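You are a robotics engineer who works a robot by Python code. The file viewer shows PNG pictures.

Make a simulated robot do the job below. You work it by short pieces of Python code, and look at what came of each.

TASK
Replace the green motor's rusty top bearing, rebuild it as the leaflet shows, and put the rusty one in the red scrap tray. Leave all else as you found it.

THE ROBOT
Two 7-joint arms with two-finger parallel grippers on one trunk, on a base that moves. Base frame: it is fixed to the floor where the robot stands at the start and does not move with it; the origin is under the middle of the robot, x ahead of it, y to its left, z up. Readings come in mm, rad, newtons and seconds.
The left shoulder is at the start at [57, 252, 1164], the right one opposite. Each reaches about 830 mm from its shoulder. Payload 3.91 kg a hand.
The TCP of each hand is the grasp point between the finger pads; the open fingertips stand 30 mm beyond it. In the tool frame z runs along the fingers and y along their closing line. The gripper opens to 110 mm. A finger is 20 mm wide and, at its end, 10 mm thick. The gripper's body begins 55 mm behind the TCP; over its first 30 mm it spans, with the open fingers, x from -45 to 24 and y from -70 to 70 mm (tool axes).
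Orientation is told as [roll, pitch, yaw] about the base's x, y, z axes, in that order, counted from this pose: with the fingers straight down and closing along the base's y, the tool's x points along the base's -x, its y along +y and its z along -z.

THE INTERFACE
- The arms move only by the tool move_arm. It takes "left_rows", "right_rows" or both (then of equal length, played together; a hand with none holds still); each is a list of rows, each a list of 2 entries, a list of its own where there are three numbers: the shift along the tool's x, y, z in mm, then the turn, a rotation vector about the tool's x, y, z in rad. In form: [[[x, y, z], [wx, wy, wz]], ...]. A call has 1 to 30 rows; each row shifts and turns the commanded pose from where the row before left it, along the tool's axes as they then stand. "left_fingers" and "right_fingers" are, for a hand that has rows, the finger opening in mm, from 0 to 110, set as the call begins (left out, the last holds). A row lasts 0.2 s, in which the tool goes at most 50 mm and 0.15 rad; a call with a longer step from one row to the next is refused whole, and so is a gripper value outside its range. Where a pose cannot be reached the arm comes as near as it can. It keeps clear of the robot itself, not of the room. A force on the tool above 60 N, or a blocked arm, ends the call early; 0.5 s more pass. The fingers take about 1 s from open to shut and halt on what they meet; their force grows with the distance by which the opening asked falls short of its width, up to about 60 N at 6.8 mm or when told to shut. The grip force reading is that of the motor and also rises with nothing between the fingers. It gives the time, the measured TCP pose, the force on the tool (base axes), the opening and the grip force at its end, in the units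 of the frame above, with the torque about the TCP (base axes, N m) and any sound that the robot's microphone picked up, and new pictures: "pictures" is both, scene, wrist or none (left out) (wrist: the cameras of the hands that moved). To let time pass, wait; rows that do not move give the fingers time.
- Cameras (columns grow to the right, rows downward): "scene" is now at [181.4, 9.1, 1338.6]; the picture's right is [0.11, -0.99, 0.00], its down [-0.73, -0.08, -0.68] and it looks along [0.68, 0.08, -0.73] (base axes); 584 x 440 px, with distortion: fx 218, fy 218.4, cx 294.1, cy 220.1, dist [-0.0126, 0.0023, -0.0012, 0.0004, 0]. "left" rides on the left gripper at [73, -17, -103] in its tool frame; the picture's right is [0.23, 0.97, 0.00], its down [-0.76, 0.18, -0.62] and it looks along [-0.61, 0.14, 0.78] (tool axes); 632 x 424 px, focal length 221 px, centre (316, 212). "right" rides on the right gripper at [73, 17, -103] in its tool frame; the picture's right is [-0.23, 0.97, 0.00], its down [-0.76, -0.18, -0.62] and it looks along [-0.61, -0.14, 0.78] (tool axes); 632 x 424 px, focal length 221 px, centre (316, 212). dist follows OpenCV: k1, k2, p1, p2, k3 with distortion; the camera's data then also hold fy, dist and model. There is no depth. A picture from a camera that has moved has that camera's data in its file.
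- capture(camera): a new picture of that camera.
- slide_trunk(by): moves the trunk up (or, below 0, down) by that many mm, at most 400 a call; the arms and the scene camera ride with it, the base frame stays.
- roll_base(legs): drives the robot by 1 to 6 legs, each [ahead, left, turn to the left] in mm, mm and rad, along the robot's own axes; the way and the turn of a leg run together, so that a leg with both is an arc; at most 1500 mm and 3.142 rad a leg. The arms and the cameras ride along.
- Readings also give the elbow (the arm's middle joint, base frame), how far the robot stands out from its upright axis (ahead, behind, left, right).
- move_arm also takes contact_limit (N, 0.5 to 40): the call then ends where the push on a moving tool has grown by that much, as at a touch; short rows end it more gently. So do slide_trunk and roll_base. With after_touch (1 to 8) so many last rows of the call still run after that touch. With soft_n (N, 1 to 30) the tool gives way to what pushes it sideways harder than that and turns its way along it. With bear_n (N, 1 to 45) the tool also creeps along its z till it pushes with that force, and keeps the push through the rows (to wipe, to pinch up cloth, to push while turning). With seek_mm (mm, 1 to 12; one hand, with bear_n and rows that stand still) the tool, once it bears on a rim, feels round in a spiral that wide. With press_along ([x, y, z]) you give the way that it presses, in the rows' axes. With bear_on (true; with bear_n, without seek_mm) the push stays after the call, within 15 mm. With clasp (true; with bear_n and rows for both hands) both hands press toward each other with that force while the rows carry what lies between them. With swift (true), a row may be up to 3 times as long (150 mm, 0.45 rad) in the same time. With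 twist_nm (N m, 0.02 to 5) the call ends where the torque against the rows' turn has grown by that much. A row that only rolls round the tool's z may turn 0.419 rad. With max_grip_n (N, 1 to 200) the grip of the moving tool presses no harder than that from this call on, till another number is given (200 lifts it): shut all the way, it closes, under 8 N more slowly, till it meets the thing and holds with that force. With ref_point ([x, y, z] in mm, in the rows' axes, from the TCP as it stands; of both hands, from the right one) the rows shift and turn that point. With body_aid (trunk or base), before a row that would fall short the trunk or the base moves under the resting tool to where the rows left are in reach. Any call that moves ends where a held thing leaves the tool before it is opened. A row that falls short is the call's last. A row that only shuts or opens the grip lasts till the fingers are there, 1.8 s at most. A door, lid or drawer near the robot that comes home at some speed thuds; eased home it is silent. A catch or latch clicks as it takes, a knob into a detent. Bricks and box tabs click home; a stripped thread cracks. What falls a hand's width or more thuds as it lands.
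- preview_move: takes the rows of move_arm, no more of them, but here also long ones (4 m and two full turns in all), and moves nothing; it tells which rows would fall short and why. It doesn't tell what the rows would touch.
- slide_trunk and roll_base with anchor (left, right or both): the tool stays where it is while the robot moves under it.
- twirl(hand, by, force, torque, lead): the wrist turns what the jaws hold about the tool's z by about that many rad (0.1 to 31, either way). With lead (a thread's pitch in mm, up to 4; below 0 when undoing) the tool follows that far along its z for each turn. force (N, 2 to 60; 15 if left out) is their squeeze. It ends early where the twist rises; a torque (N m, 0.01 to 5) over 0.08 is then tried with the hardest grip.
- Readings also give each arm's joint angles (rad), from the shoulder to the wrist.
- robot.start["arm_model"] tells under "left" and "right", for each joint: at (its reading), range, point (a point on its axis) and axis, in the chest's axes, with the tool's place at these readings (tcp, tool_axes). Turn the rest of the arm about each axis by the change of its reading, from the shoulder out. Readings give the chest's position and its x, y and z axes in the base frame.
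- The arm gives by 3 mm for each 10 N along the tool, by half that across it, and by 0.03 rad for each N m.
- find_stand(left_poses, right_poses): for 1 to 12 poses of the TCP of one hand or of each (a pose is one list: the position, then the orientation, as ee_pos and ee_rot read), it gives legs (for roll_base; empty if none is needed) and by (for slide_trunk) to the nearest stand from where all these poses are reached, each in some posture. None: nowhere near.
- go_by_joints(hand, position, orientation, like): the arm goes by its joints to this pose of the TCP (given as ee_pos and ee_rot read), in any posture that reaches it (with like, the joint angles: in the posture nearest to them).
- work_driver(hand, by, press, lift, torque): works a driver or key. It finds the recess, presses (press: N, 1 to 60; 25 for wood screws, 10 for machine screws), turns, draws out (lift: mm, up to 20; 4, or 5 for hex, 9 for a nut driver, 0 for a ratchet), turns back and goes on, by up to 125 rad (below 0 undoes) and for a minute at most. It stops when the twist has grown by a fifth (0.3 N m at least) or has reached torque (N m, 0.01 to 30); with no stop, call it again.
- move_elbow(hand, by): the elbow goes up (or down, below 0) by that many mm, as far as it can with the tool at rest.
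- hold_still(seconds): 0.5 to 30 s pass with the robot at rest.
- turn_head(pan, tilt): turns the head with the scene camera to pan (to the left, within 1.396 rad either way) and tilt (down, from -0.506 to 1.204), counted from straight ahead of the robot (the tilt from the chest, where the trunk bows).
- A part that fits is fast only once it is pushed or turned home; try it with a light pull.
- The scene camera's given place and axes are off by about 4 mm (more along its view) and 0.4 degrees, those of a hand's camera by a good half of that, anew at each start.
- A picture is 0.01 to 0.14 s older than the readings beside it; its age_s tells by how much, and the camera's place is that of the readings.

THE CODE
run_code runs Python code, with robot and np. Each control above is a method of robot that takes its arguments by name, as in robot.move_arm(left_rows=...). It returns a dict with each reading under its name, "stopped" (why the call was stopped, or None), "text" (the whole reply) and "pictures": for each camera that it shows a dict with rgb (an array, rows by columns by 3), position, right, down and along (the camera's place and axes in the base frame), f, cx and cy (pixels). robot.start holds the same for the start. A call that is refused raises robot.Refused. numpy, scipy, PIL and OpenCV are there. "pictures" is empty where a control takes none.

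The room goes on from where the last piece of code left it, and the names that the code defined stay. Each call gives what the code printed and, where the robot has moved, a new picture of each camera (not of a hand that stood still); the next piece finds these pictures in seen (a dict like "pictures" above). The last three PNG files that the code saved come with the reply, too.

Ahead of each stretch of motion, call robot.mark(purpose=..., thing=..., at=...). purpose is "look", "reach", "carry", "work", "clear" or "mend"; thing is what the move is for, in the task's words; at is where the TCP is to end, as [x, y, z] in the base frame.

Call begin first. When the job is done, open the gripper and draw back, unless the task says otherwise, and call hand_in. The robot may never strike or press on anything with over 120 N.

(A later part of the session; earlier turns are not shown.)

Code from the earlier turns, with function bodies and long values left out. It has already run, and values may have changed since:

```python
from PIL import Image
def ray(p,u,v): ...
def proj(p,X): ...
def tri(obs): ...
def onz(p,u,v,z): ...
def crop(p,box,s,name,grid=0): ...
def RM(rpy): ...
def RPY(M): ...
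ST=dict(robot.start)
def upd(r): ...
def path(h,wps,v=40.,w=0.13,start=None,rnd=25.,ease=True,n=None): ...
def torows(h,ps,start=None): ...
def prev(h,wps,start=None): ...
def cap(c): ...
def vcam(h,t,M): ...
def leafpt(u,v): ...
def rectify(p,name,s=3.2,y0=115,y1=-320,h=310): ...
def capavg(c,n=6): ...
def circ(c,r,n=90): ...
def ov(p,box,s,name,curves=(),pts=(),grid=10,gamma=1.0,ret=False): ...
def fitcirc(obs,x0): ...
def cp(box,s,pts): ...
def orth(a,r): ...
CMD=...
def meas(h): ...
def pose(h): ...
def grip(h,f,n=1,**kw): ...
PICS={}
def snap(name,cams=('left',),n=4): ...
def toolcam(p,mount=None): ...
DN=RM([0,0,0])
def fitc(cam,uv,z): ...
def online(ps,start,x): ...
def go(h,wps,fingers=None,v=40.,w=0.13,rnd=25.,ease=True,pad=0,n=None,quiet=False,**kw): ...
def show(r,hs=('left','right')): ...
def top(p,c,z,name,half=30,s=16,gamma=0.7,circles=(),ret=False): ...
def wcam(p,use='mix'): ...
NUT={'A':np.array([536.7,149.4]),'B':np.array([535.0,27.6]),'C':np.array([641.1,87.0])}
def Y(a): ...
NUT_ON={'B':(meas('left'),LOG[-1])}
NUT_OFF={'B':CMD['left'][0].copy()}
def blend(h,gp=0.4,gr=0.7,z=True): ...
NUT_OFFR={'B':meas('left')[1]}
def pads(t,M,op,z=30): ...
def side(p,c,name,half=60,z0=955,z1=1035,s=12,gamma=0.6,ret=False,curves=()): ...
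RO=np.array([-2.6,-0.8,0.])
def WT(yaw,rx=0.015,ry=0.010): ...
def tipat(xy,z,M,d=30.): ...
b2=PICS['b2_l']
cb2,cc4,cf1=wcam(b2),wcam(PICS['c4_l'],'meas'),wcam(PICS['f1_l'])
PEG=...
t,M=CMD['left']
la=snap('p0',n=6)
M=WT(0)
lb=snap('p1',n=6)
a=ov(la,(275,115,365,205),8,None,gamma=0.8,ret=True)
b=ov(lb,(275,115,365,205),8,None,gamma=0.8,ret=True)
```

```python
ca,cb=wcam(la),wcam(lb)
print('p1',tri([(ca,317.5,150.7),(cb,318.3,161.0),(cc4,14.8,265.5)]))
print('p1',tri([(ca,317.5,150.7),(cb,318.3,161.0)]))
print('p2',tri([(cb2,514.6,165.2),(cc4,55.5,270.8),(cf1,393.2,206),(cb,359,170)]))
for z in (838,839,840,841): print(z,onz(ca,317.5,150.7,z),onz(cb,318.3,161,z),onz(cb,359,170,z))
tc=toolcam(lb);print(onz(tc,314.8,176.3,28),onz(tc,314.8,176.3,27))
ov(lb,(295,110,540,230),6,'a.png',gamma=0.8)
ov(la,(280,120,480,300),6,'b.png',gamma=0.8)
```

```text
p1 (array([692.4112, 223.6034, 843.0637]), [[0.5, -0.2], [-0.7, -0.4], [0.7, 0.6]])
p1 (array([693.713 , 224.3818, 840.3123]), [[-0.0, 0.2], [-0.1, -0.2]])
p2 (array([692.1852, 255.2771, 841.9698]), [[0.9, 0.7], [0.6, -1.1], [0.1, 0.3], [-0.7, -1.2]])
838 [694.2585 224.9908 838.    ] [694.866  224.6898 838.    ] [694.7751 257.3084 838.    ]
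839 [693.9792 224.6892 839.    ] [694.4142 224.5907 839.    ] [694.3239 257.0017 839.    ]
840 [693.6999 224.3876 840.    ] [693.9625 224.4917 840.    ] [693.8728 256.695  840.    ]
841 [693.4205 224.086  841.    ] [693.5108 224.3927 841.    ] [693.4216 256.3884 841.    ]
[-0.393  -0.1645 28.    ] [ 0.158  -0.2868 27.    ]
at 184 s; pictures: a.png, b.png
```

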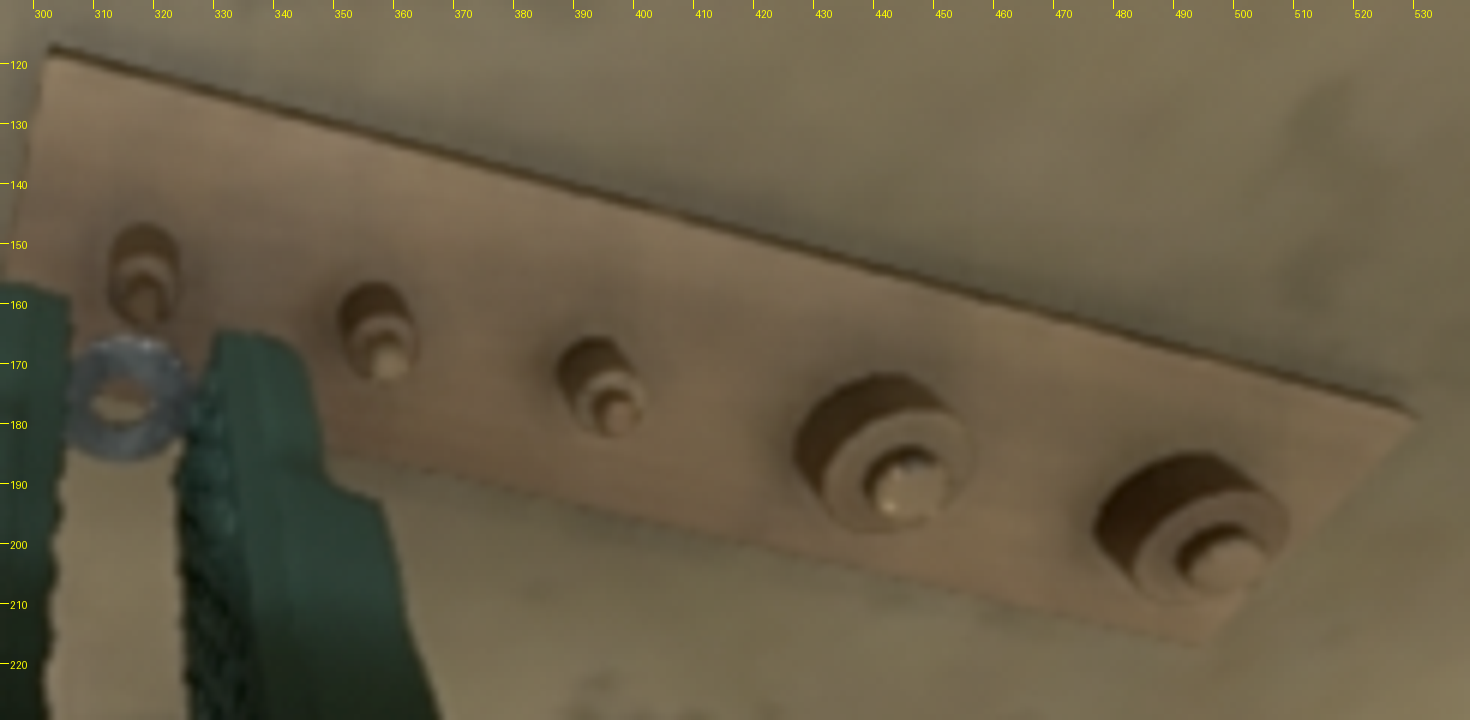

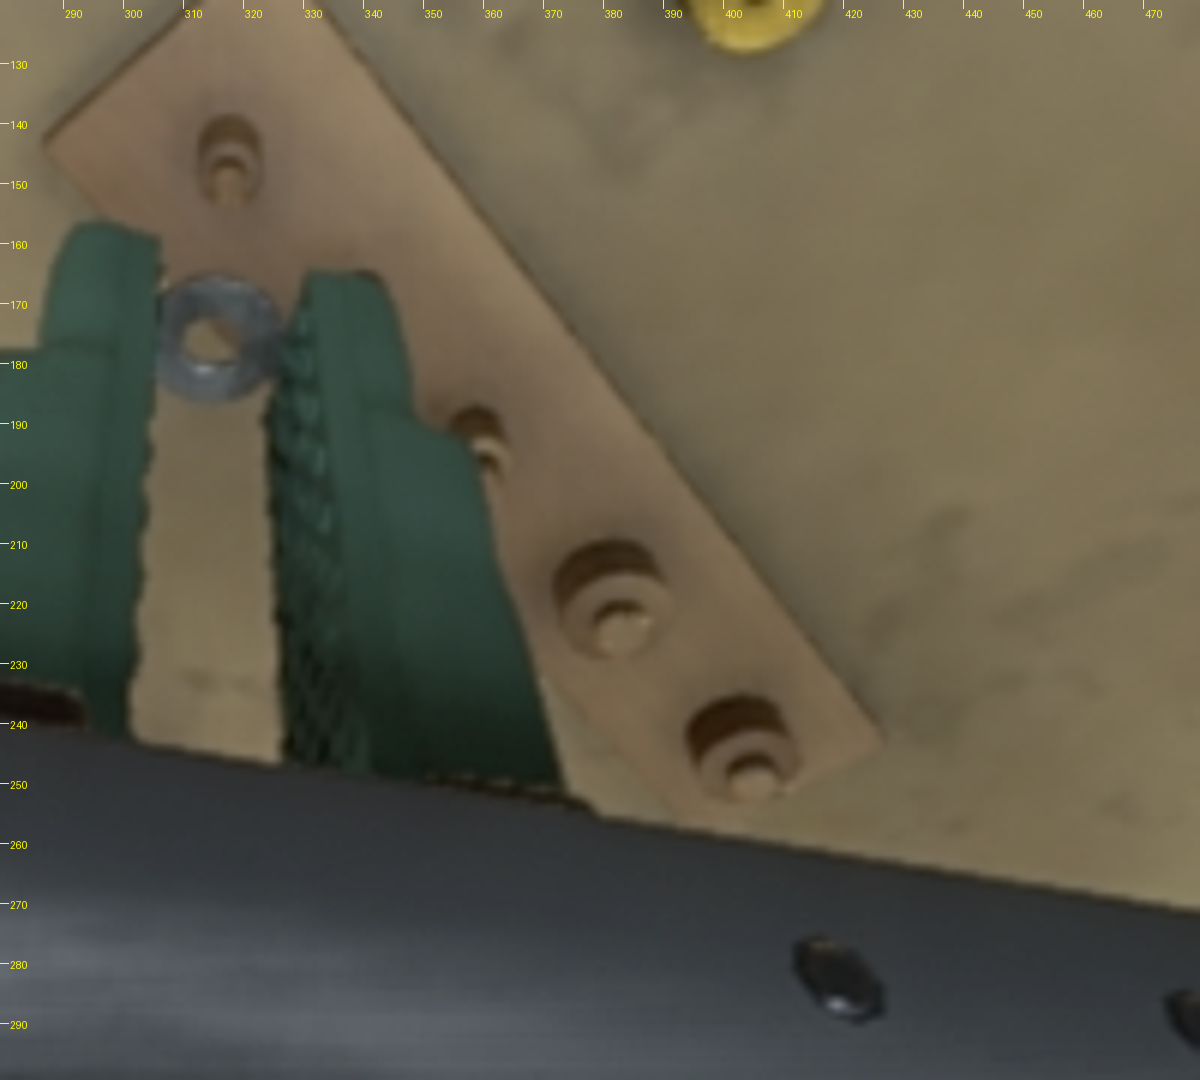

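```python
for k,uv in {2:(359,170),3:(397.3,178.3),4:(446.3,191),5:(498.7,203.3)}.items(): print(k,onz(cb,*uv,840.8))
PEG[1]=np.array([693.3,224.4])
r=go('left',[(tipat(PEG[1],843.5,M),M)],v=5)
l=snap('p2',n=6)
c=wcam(l,'cmd')
ov(l,(285,145,345,200),18,'a.png',gamma=0.8)
```

```text
2 [693.5119 256.4497 840.8   ]
3 [693.2855 287.9663 840.8   ]
4 [694.7411 331.5541 840.8   ]
5 [695.2826 380.8978 840.8   ]
left pos [693.6 225.5 872.2] cmd [693.6 224.8 873.5] rot [-0.019  0.01   0.001] F [-0.9, -0.6, -0.3] M [-0.02, -0.01, 0.01] open 14.3 grip 10.2 q [ 1.75  0.76 -1.54  1.69  1.4  -1.45  0.94]
   t 185.7 stopped None {}
at 186 s; pictures: scene, left, a.png
```

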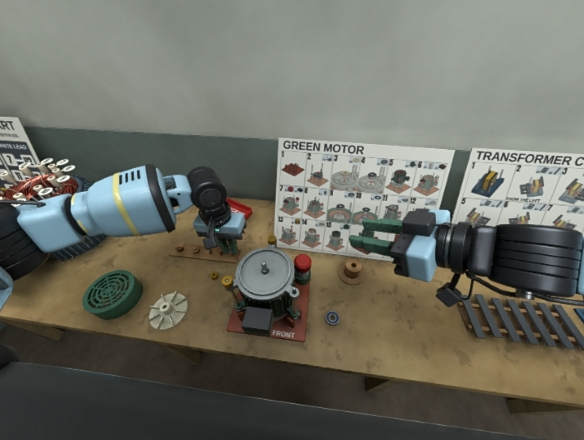

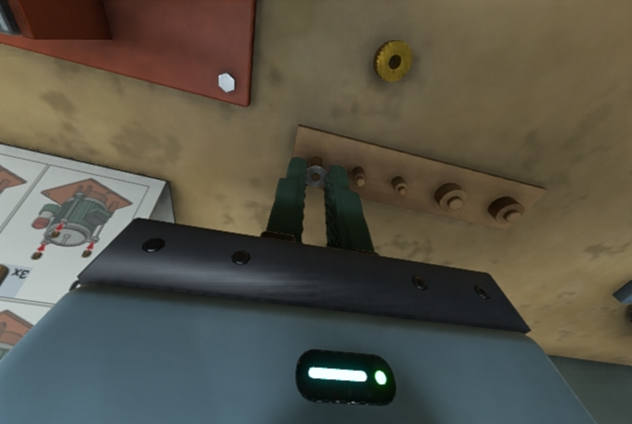

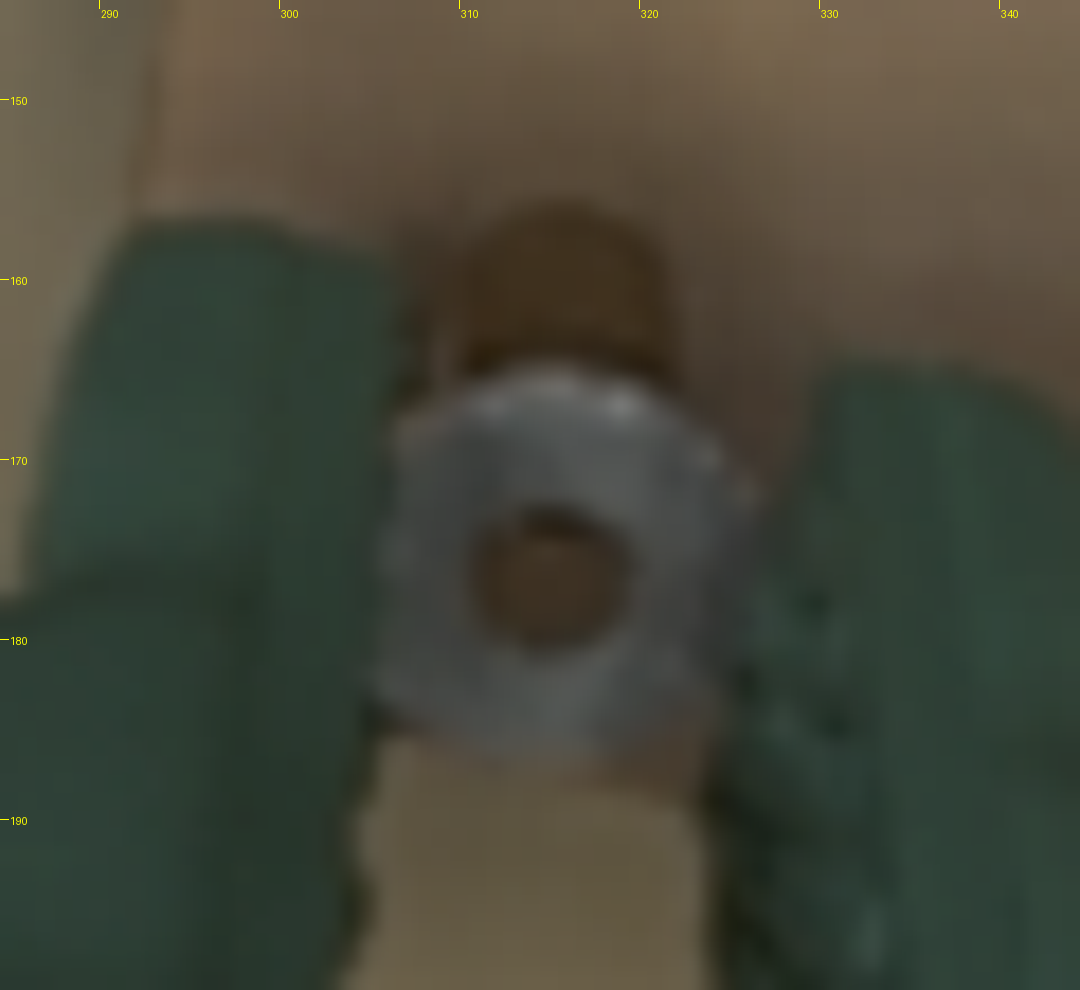

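```python
ov(l,(340,155,540,240),7,'a.png',gamma=0.8,pts=[(693.0,256.3,840.8),(692.8,287.8,840.8),(694.2,331.4,840.8),(694.8,380.7,840.8)]) if False else None
c=wcam(l,'cmd')
PT=np.array([onz(cb,*uv,840.8) for uv in [(359,170),(397.3,178.3),(446.3,191),(498.7,203.3)]])
print(proj(c,PT),proj(c,[onz(cb,318.3,161,840.8)]))
ov(c,(340,155,540,240),7,'a.png',gamma=0.8,pts=PT)
```

```text
[[359.6322 182.3276]
 [401.2324 191.0042]
 [454.0444 204.189 ]
 [510.0865 216.8492]] [[315.1603 172.8626]]
at 186 s; pictures: a.png
```

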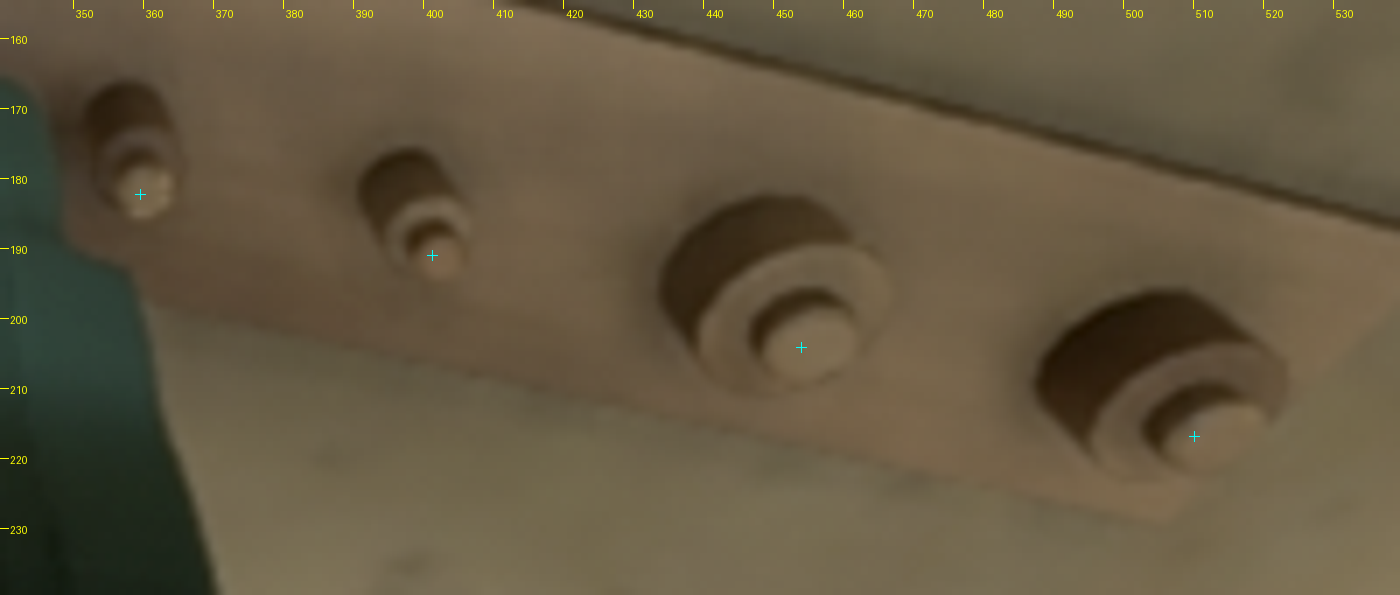

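```python
PEG[1]=np.array([693.3,224.7])
r=go('left',[(tipat(PEG[1],833,M),M)],v=1.2,ease=False,contact_limit=1.5)
l=snap('p3',n=6)
ov(l,(285,145,345,200),18,'a.png',gamma=0.8)
```

```text
left pos [695.5 225.1 871. ] cmd [693.6 224.9 871. ] rot [-0.019  0.008  0.001] F [-0.7, -0.2, -0.4] M [0.0, -0.01, 0.0] open 14.3 grip 10.5 q [ 1.75  0.75 -1.54  1.69  1.4  -1.45  0.94]
   t 186.9 stopped stopped in row 3 (left hand): the force on the tool changed by as much as was asked; the commanded pose now lies on the row's line, as far along as the tool got {}
at 187 s; pictures: scene, a.png
```

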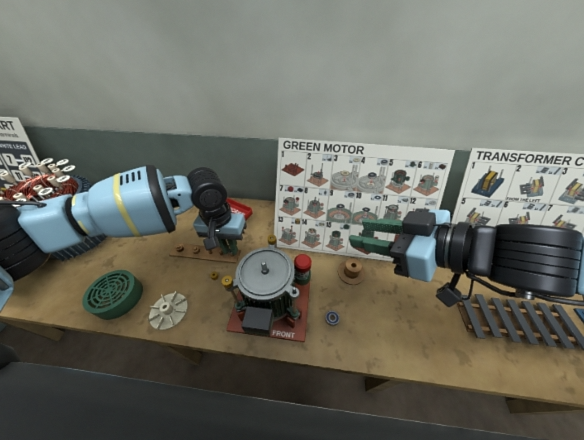

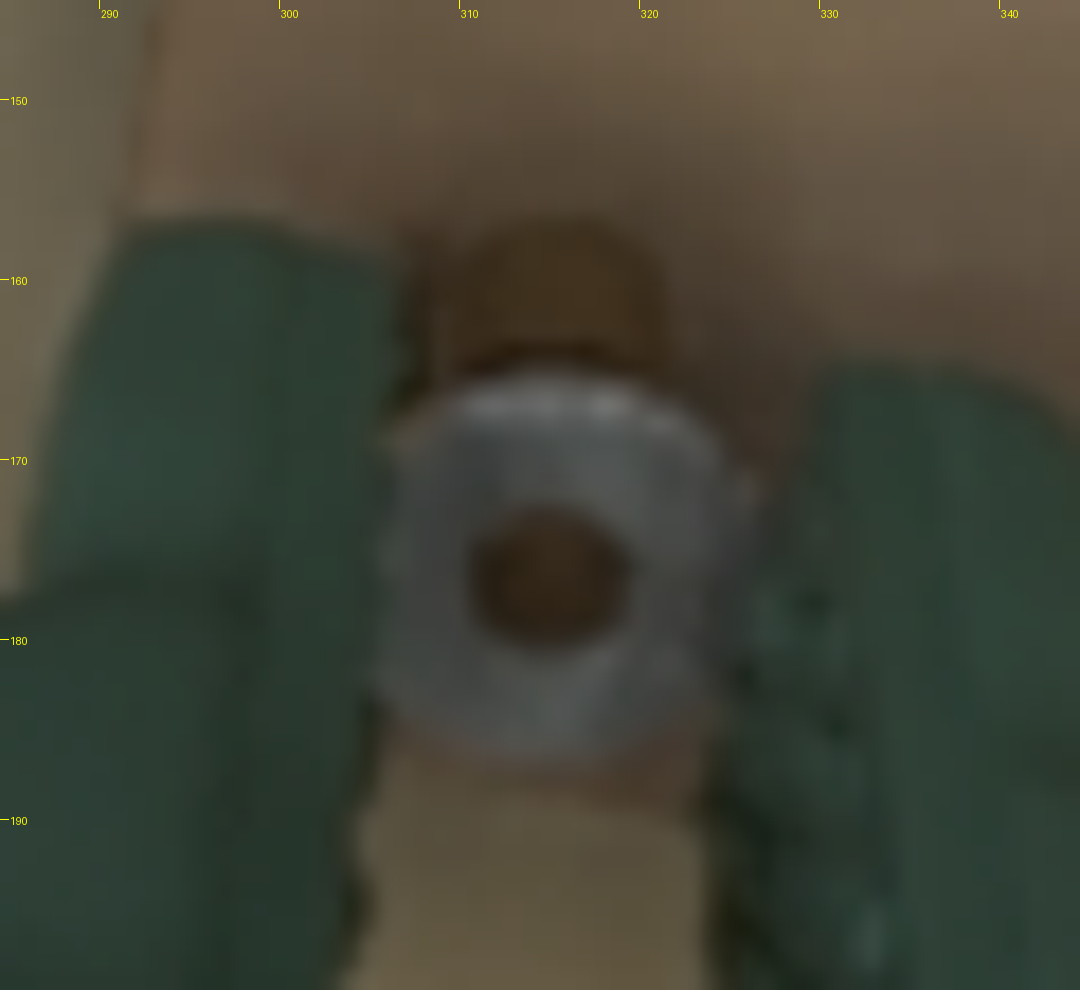

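```python
t=CMD['left'][0].copy()
r=go('left',[(t+[-1.2,0,1.2],None),(t+[-2.3,0.1,0.8],None)],v=1.5,ease=False,rnd=0)
l=snap('p4',n=6)
a=ov(l,(285,145,385,200),14,'a.png',gamma=0.8)
```

```text
left pos [691.9 225.  872.4] cmd [691.3 225.  871.8] rot [-0.019  0.008  0.001] F [-0.7, -0.2, -0.2] M [0.02, 0.0, 0.01] open 14.3 grip 10.6 q [ 1.75  0.76 -1.54  1.7   1.4  -1.45  0.95]
   t 187.7 stopped None {}
at 188 s; pictures: scene, a.png
```

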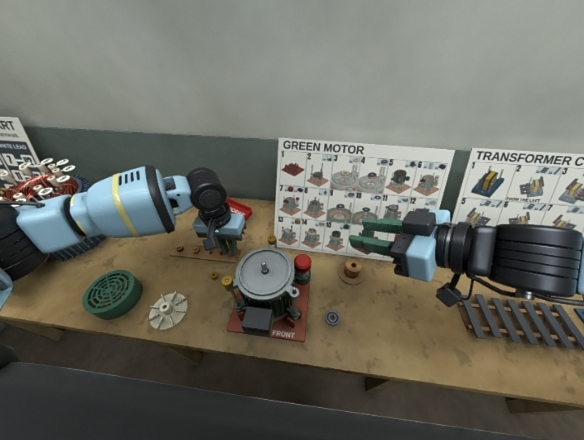

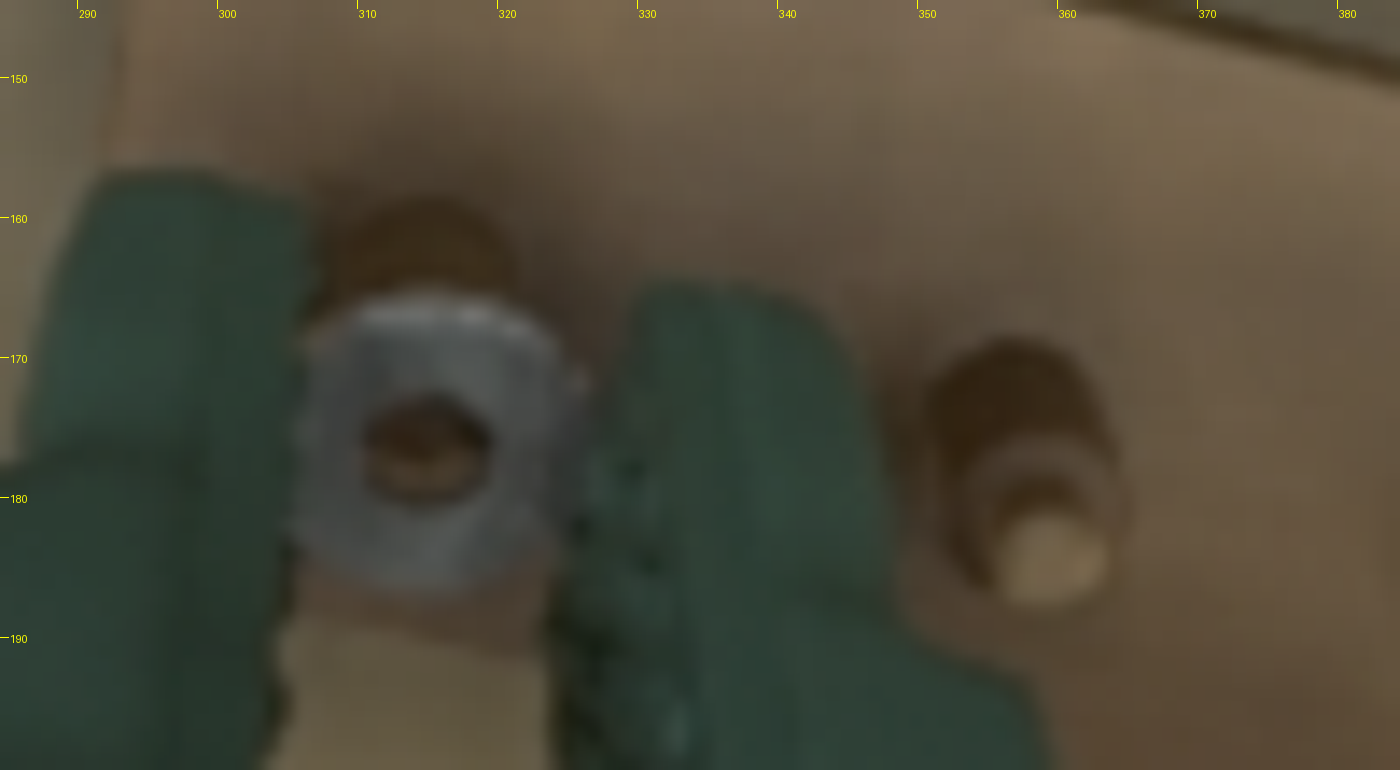

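```python
t=CMD['left'][0].copy()
r=go('left',[(t+[0,0,-8],None)],v=1.0,ease=False,contact_limit=1.5)
l=snap('p5',n=6)
a=ov(l,(285,145,385,200),14,'a.png',gamma=0.8)
```

```text
left pos [692.5 225.3 867.3] cmd [691.3 225.  867.3] rot [-0.019  0.008  0.001] F [0.2, -0.6, -0.2] M [-0.01, -0.04, -0.01] open 14.3 grip 10.2 q [ 1.74  0.76 -1.54  1.7   1.39 -1.44  0.95]
   t 189.5 stopped stopped in row 7 (left hand): the force on the tool changed by as much as was asked; the commanded pose now lies on the row's line, as far along as the tool got {}
at 190 s; pictures: scene, left, a.png
```

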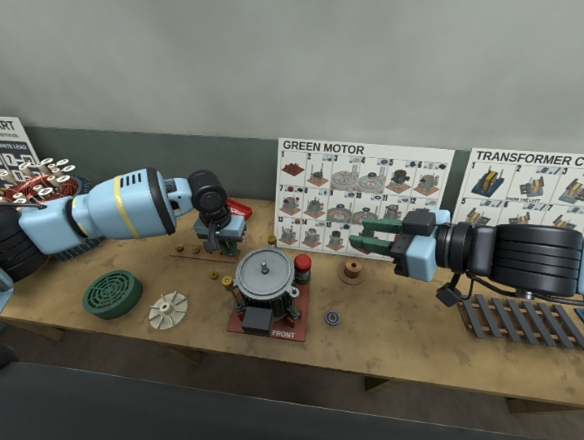

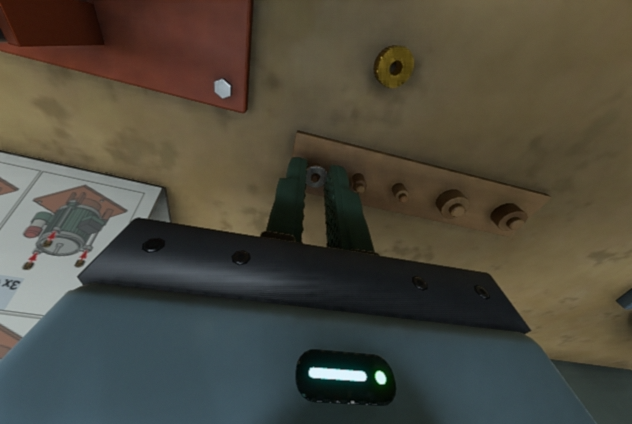

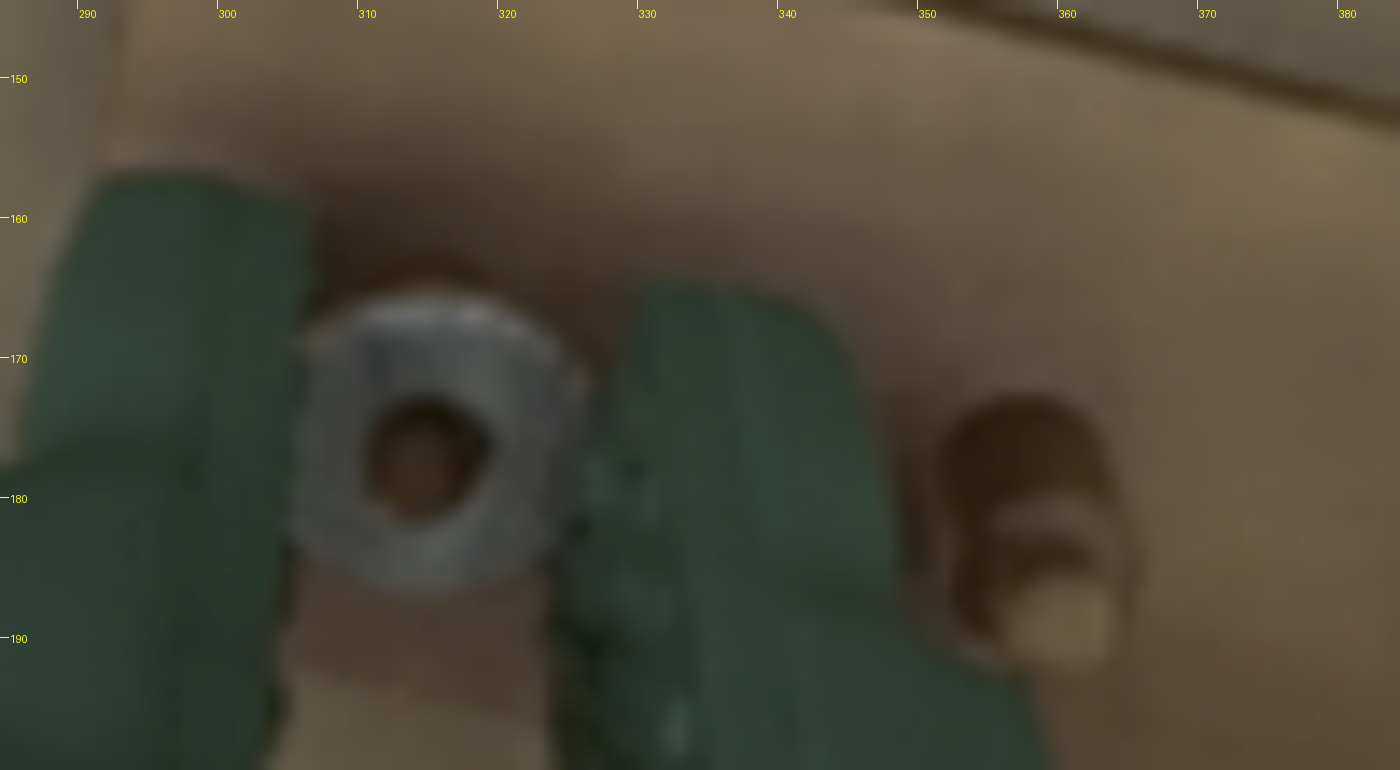

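```python
W_OFF={'B':(CMD['left'][0].copy(),CMD['left'][1].copy())}
robot.mark(purpose='clear',thing="front right washer",at=[691.5,225,900])
r=grip('left',25)
t=CMD['left'][0].copy()
r=go('left',[(t+[0,0,25],None)],v=12,ease=False,quiet=True)
l=snap('p6',n=6)
ov(l,(285,125,385,200),12,'b.png',gamma=0.8)
robot.mark(purpose='reach',thing="rear nut",at=[641,87,1010])
r=go('left',[((691.5,225,990),None),((680,190,1055),None),((*NUT['C'],1055),DN),((*NUT['C'],1026),None)],v=42,rnd=22,fingers=28)
l,rr_=snap('c10',('left','right'))
t,M=CMD['left']
side(rr_,NUT['C']+RO[:2],'a.png',half=27,z0=962,z1=1006,s=22,curves=pads(t+RO,M,ST['left_opening']))
ov(l,(275,135,355,205),13,'c.png',gamma=0.7)
```

```text
left pos [691.3 224.  867.4] cmd [691.3 225.  867.3] rot [-0.019  0.008  0.001] F [0.1, 0.1, 0.5] M [0.0, 0.01, 0.0] open 25.3 grip 0.0 q [ 1.74  0.76 -1.54  1.7   1.39 -1.44  0.95]
   t 190.1 stopped None {'left_mean force': [0.14, 0.22, -0.25], 'right_mean force': [-0.06, -0.15, -0.04]}
left pos [ 638.8   85.7 1024.7] cmd [ 641.1   87.  1026. ] rot [-0.004  0.002  0.   ] F [1.0, 0.4, -0.7] M [-0.01, -0.03, 0.0] open 28.3 grip 0.1 q [ 2.01  0.48 -1.43  1.83  1.62 -1.71  1.36]
   t 193.2 stopped None {}
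at 193 s; pictures: scene, left, b.png, a.png, c.png
```

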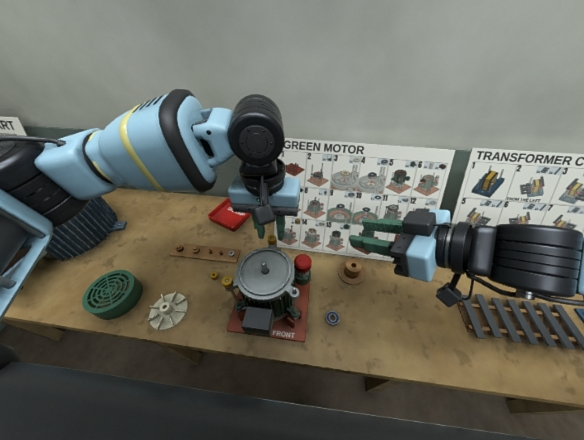

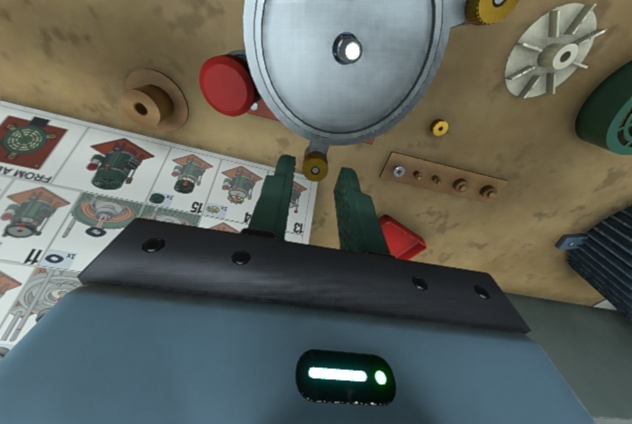

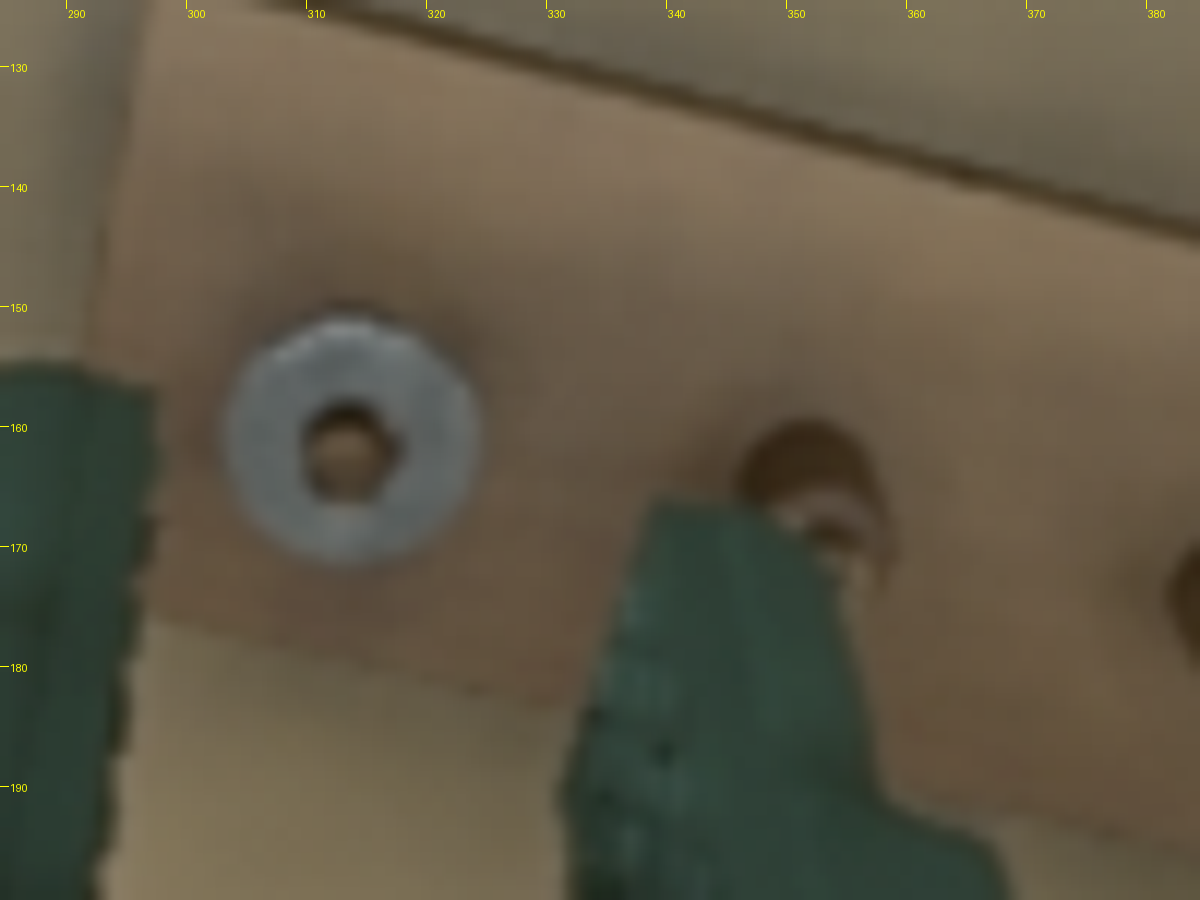

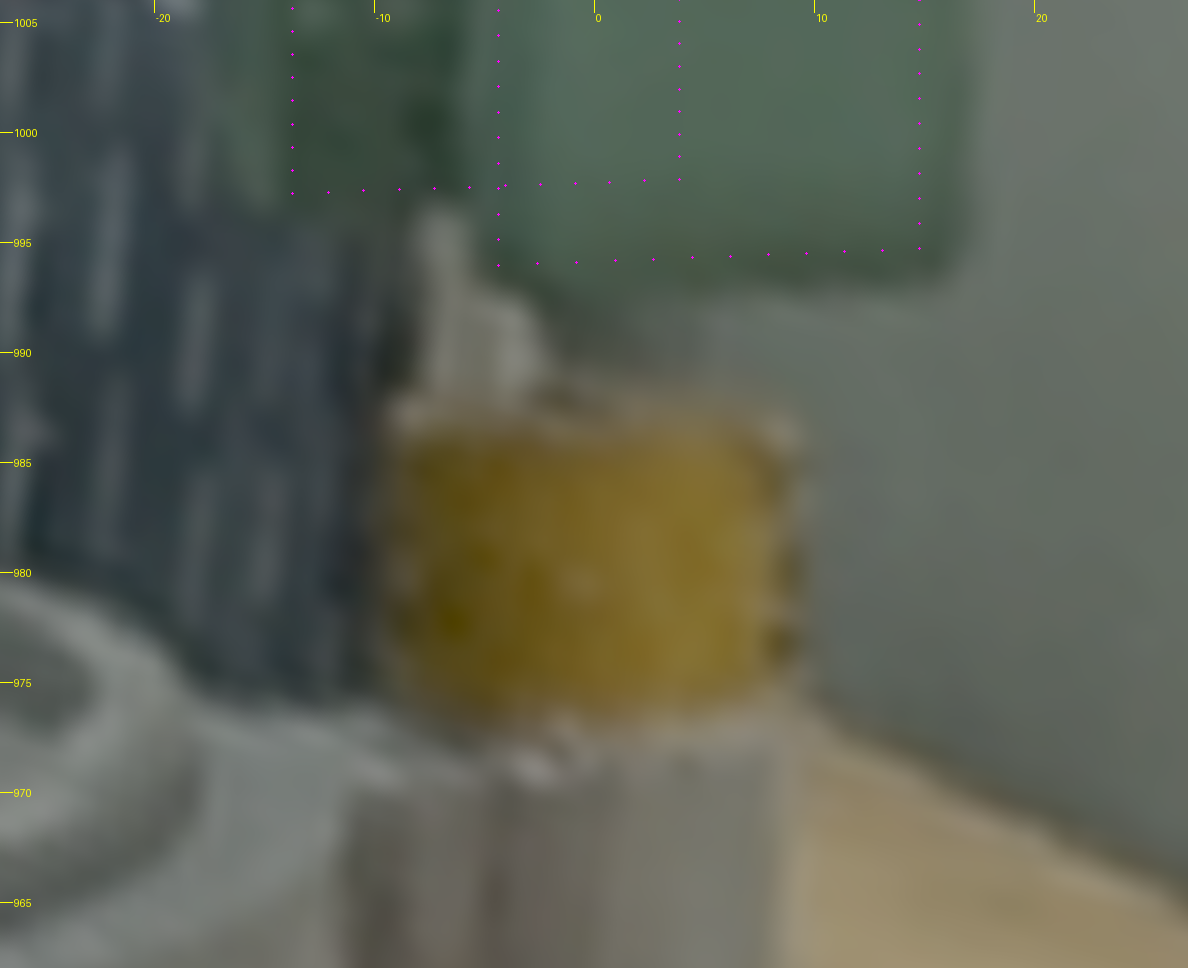

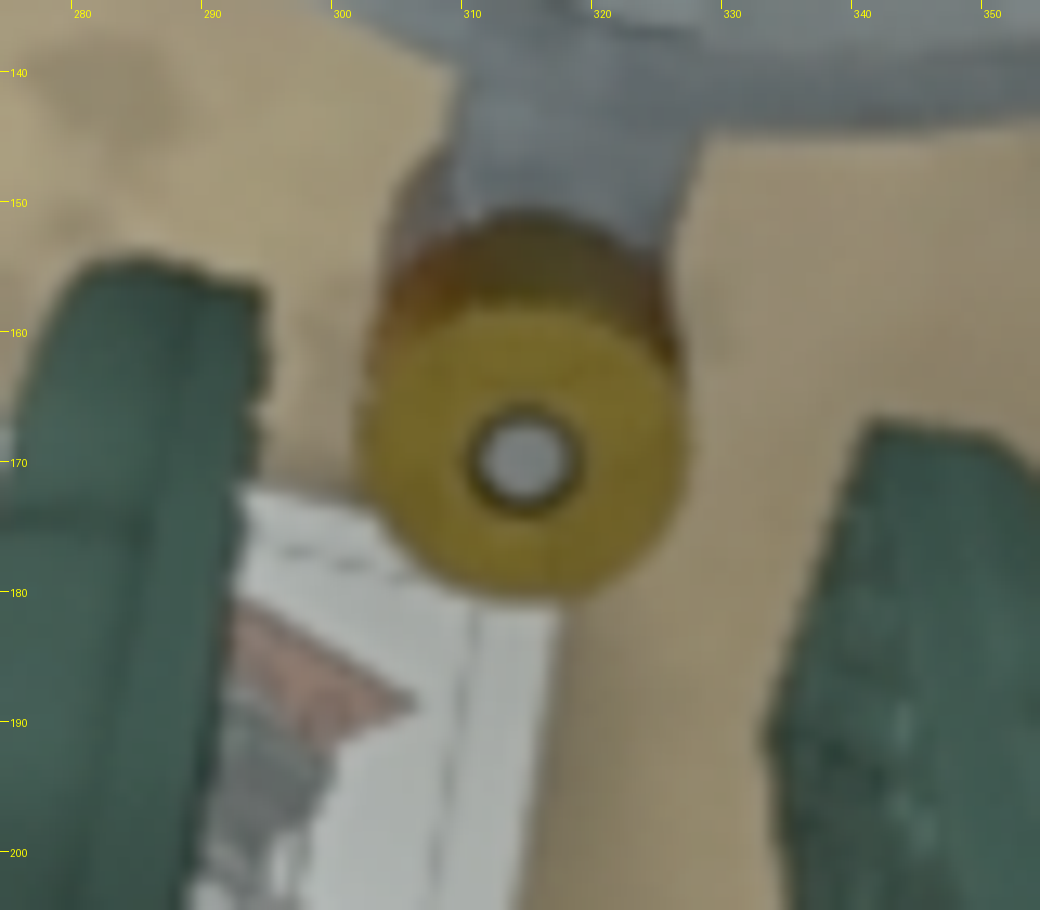

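```python
print(onz(toolcam(l),314.9,170,37.8))
r=go('left',[((641.6,86.9,1010.8),None)],v=8,contact_limit=5)
C_START=CMD['left']
robot.mark(purpose='work',thing="rear nut",at=[641,87,1020])
def undo(first=True):
    kw=dict(torque=1.0) if first else {}
    r=upd(robot.twirl(hand='left',by=-31,force=20,lead=-1.0,**kw));CMD['left']=meas('left');show(r,('left',));return r
r=undo()
```

```text
[-0.8822 -0.0225 37.8   ]
left pos [ 639.5   88.  1012.2] cmd [ 641.6   86.9 1010.8] rot [-0.006  0.002 -0.002] F [0.8, 0.0, 0.3] M [-0.01, 0.04, -0.03] open 28.3 grip 0.0 q [ 1.98  0.48 -1.44  1.84  1.6  -1.69  1.36]
   t 194.4 stopped None {}
left pos [ 640.8   87.1 1012.6] cmd [ 640.8   87.1 1012.6] rot [-0.003 -0.003  1.235] F [-0.3, 0.1, 0.3] M [-0.01, -0.02, -0.02] open 28.2 grip 0.0 q [ 1.69  0.39 -1.06  1.84  1.37 -2.01  2.57]
   t 260.9 stopped None {'left_mean force': [0.1, 0.04, 0.2], 'right_mean force': [0.22, -0.12, 0.1], 'fingers rolled': -16.93, 'strokes': 6}
at 261 s; pictures: scene, left
```

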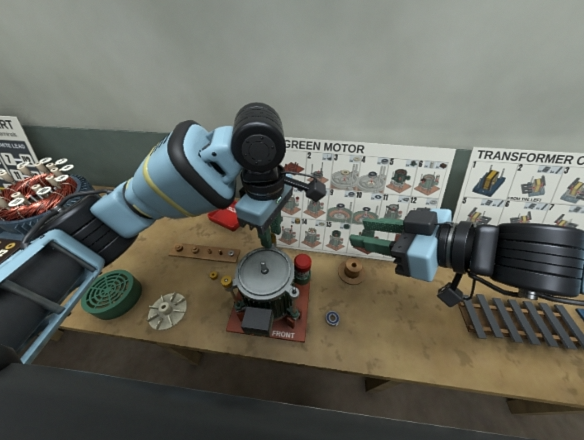

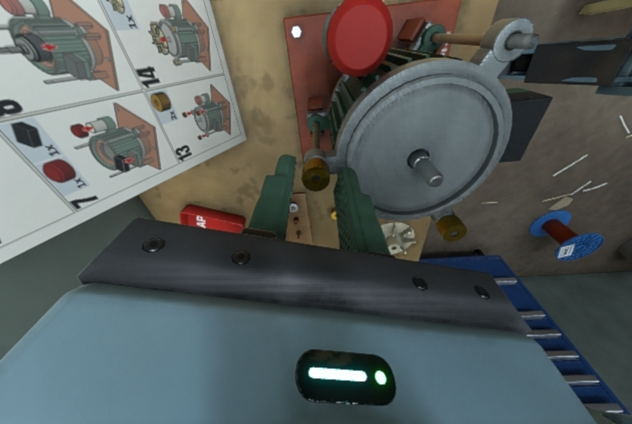

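```python
snap('c11',('left','right'))
r=undo(False)
l,rr_=snap('c12',('left','right'))
side(rr_,NUT['C']+RO[:2],'a.png',half=27,z0=962,z1=1006,s=22)
ov(l,(275,135,355,205),13,'c.png',gamma=0.7)
```

```text
left pos [ 640.5   85.8 1018.7] cmd [ 640.5   85.8 1018.7] rot [-0.001 -0.002  1.247] F [-0.1, 0.0, 0.8] M [0.04, 0.01, 0.02] open 16.1 grip 16.7 q [ 1.76  0.41 -1.14  1.83  1.44 -1.95  2.6 ]
   t 299.6 stopped it has come off its thread and is still held {'fingers rolled': -9.425, 'strokes': 4}
at 300 s; pictures: scene, left, a.png, c.png
```

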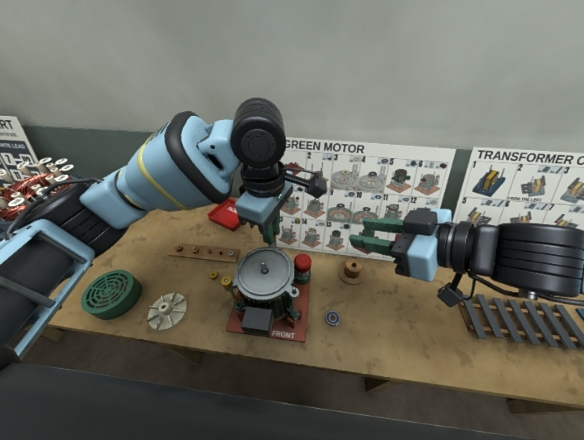

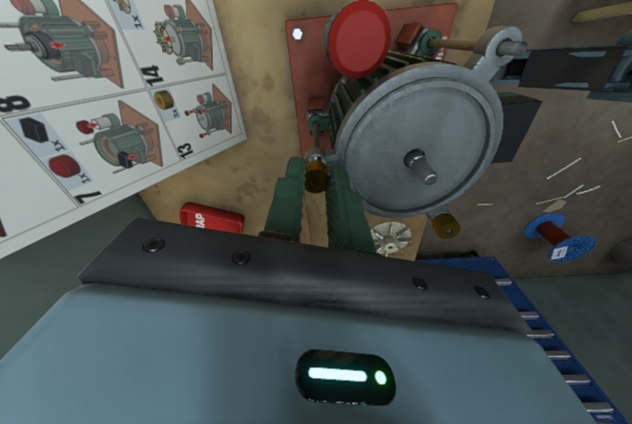

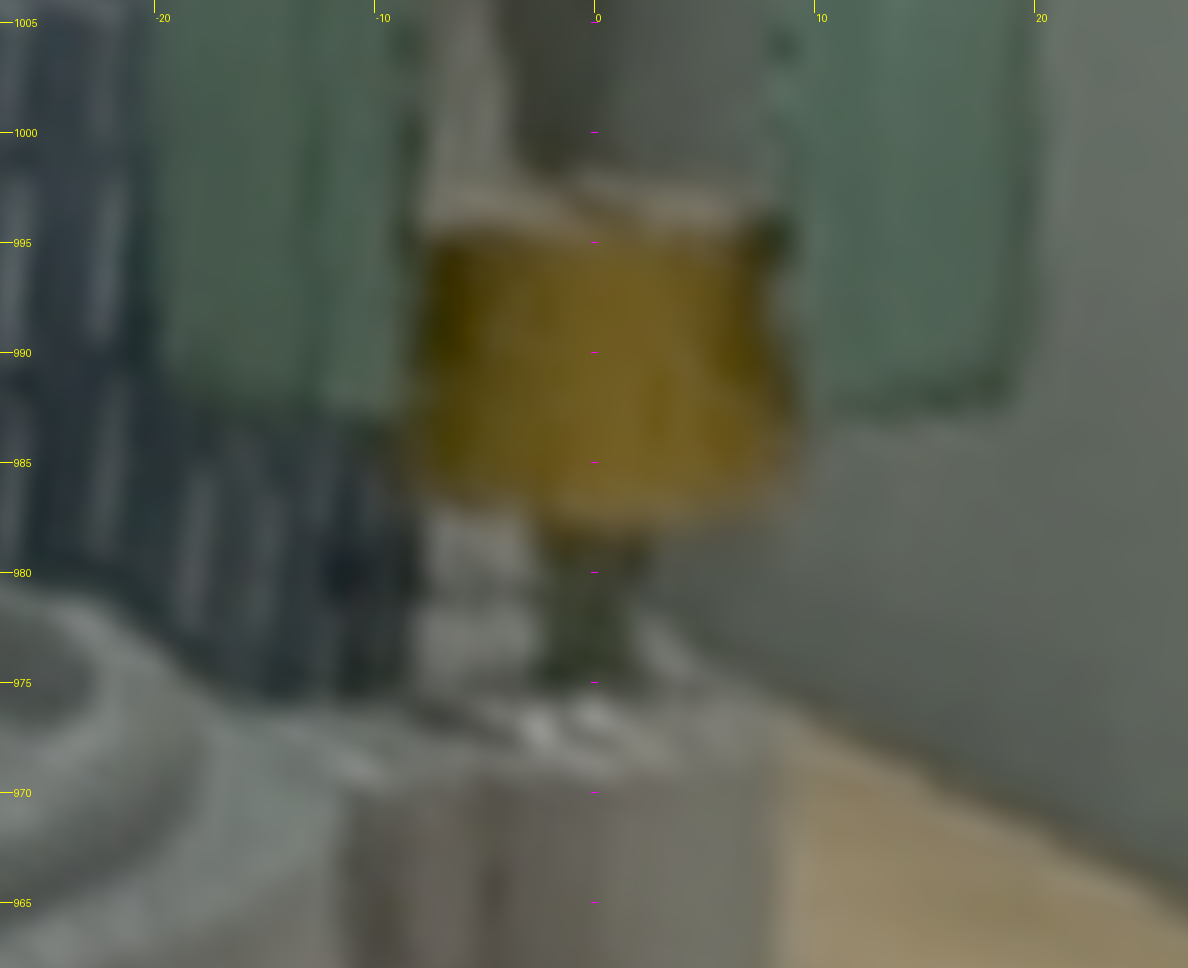

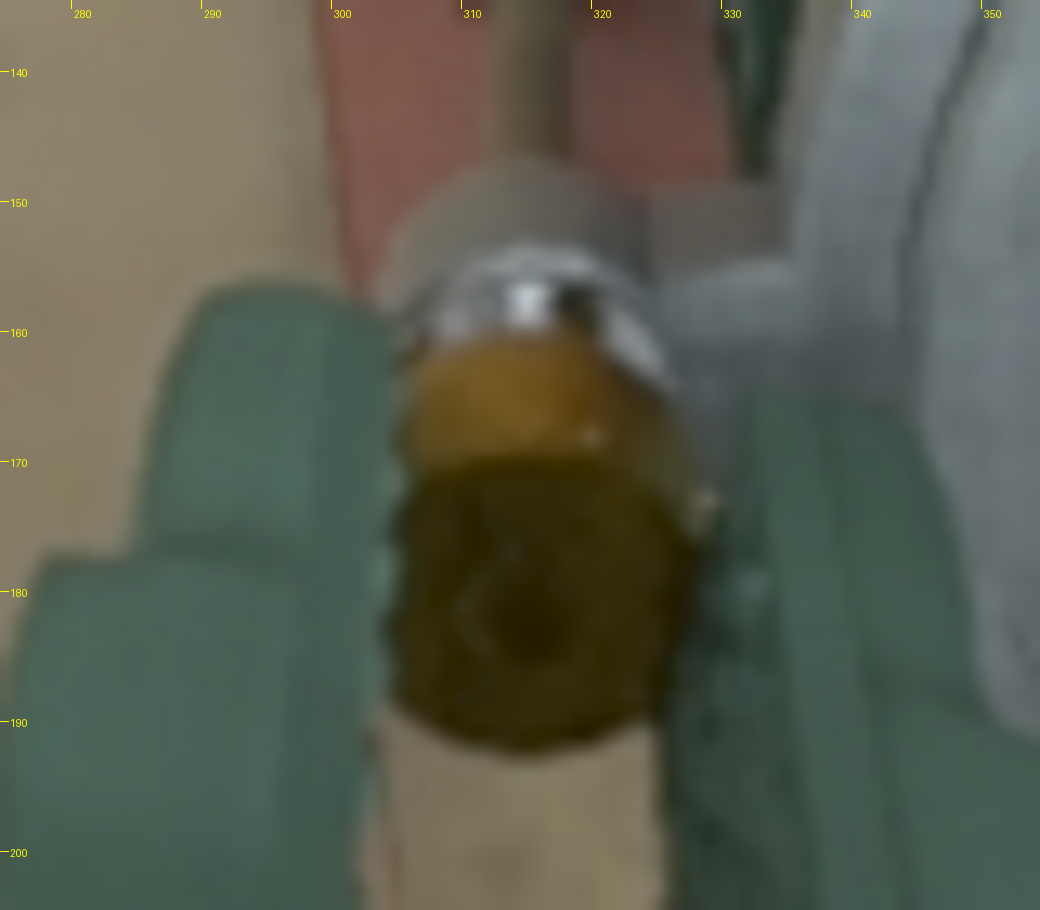

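```python
NUT_ON['C']=(meas('left'),None)
def park_nut(k,y):
    t,M=CMD['left']
    robot.mark(purpose='carry',thing={'A':'front left nut','C':'rear nut'}[k],at=[624,y,855])
    go('left',[(t+[0,0,12],None)],v=6,ease=False,quiet=True)
    go('left',[(t+[0,0,42],None),((624,max(y-70,t[1]+100),1055),DN),((624,y,960),DN),((624,y,862),DN)],v=42,rnd=22)
    blend('left',0.5,0.8)
    r=go('left',[(CMD['left'][0]+[0,0,-14],None)],v=2.0,contact_limit=2.5,ease=False)
    NUT_OFF[k]=CMD['left'][0].copy();NUT_OFFR[k]=meas('left')[1];snap('off'+k)
    return r
r=park_nut('C',300)
```

```text
left pos [623.5 302.2 862.1] cmd [624. 300. 862.] rot [-0.001 -0.003  0.   ] F [0.5, 0.5, -1.3] M [0.01, -0.02, 0.03] open 16.2 grip 12.7 q [ 1.63  1.06 -1.45  1.98  1.32 -1.45  0.92]
   t 304.2 stopped None {}
left pos [624.7 300.5 854.2] cmd [623.8 301.1 854.2] rot [-0.001 -0.002  0.   ] F [0.0, -0.6, -0.4] M [0.0, 0.04, -0.03] open 16.2 grip 12.9 q [ 1.62  1.05 -1.46  1.97  1.31 -1.44  0.92]
   t 305.8 stopped stopped in row 6 (left hand): the force on the tool changed by as much as was asked; the commanded pose now lies on the row's line, as far along as the tool got {}
at 306 s; pictures: scene, left
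```

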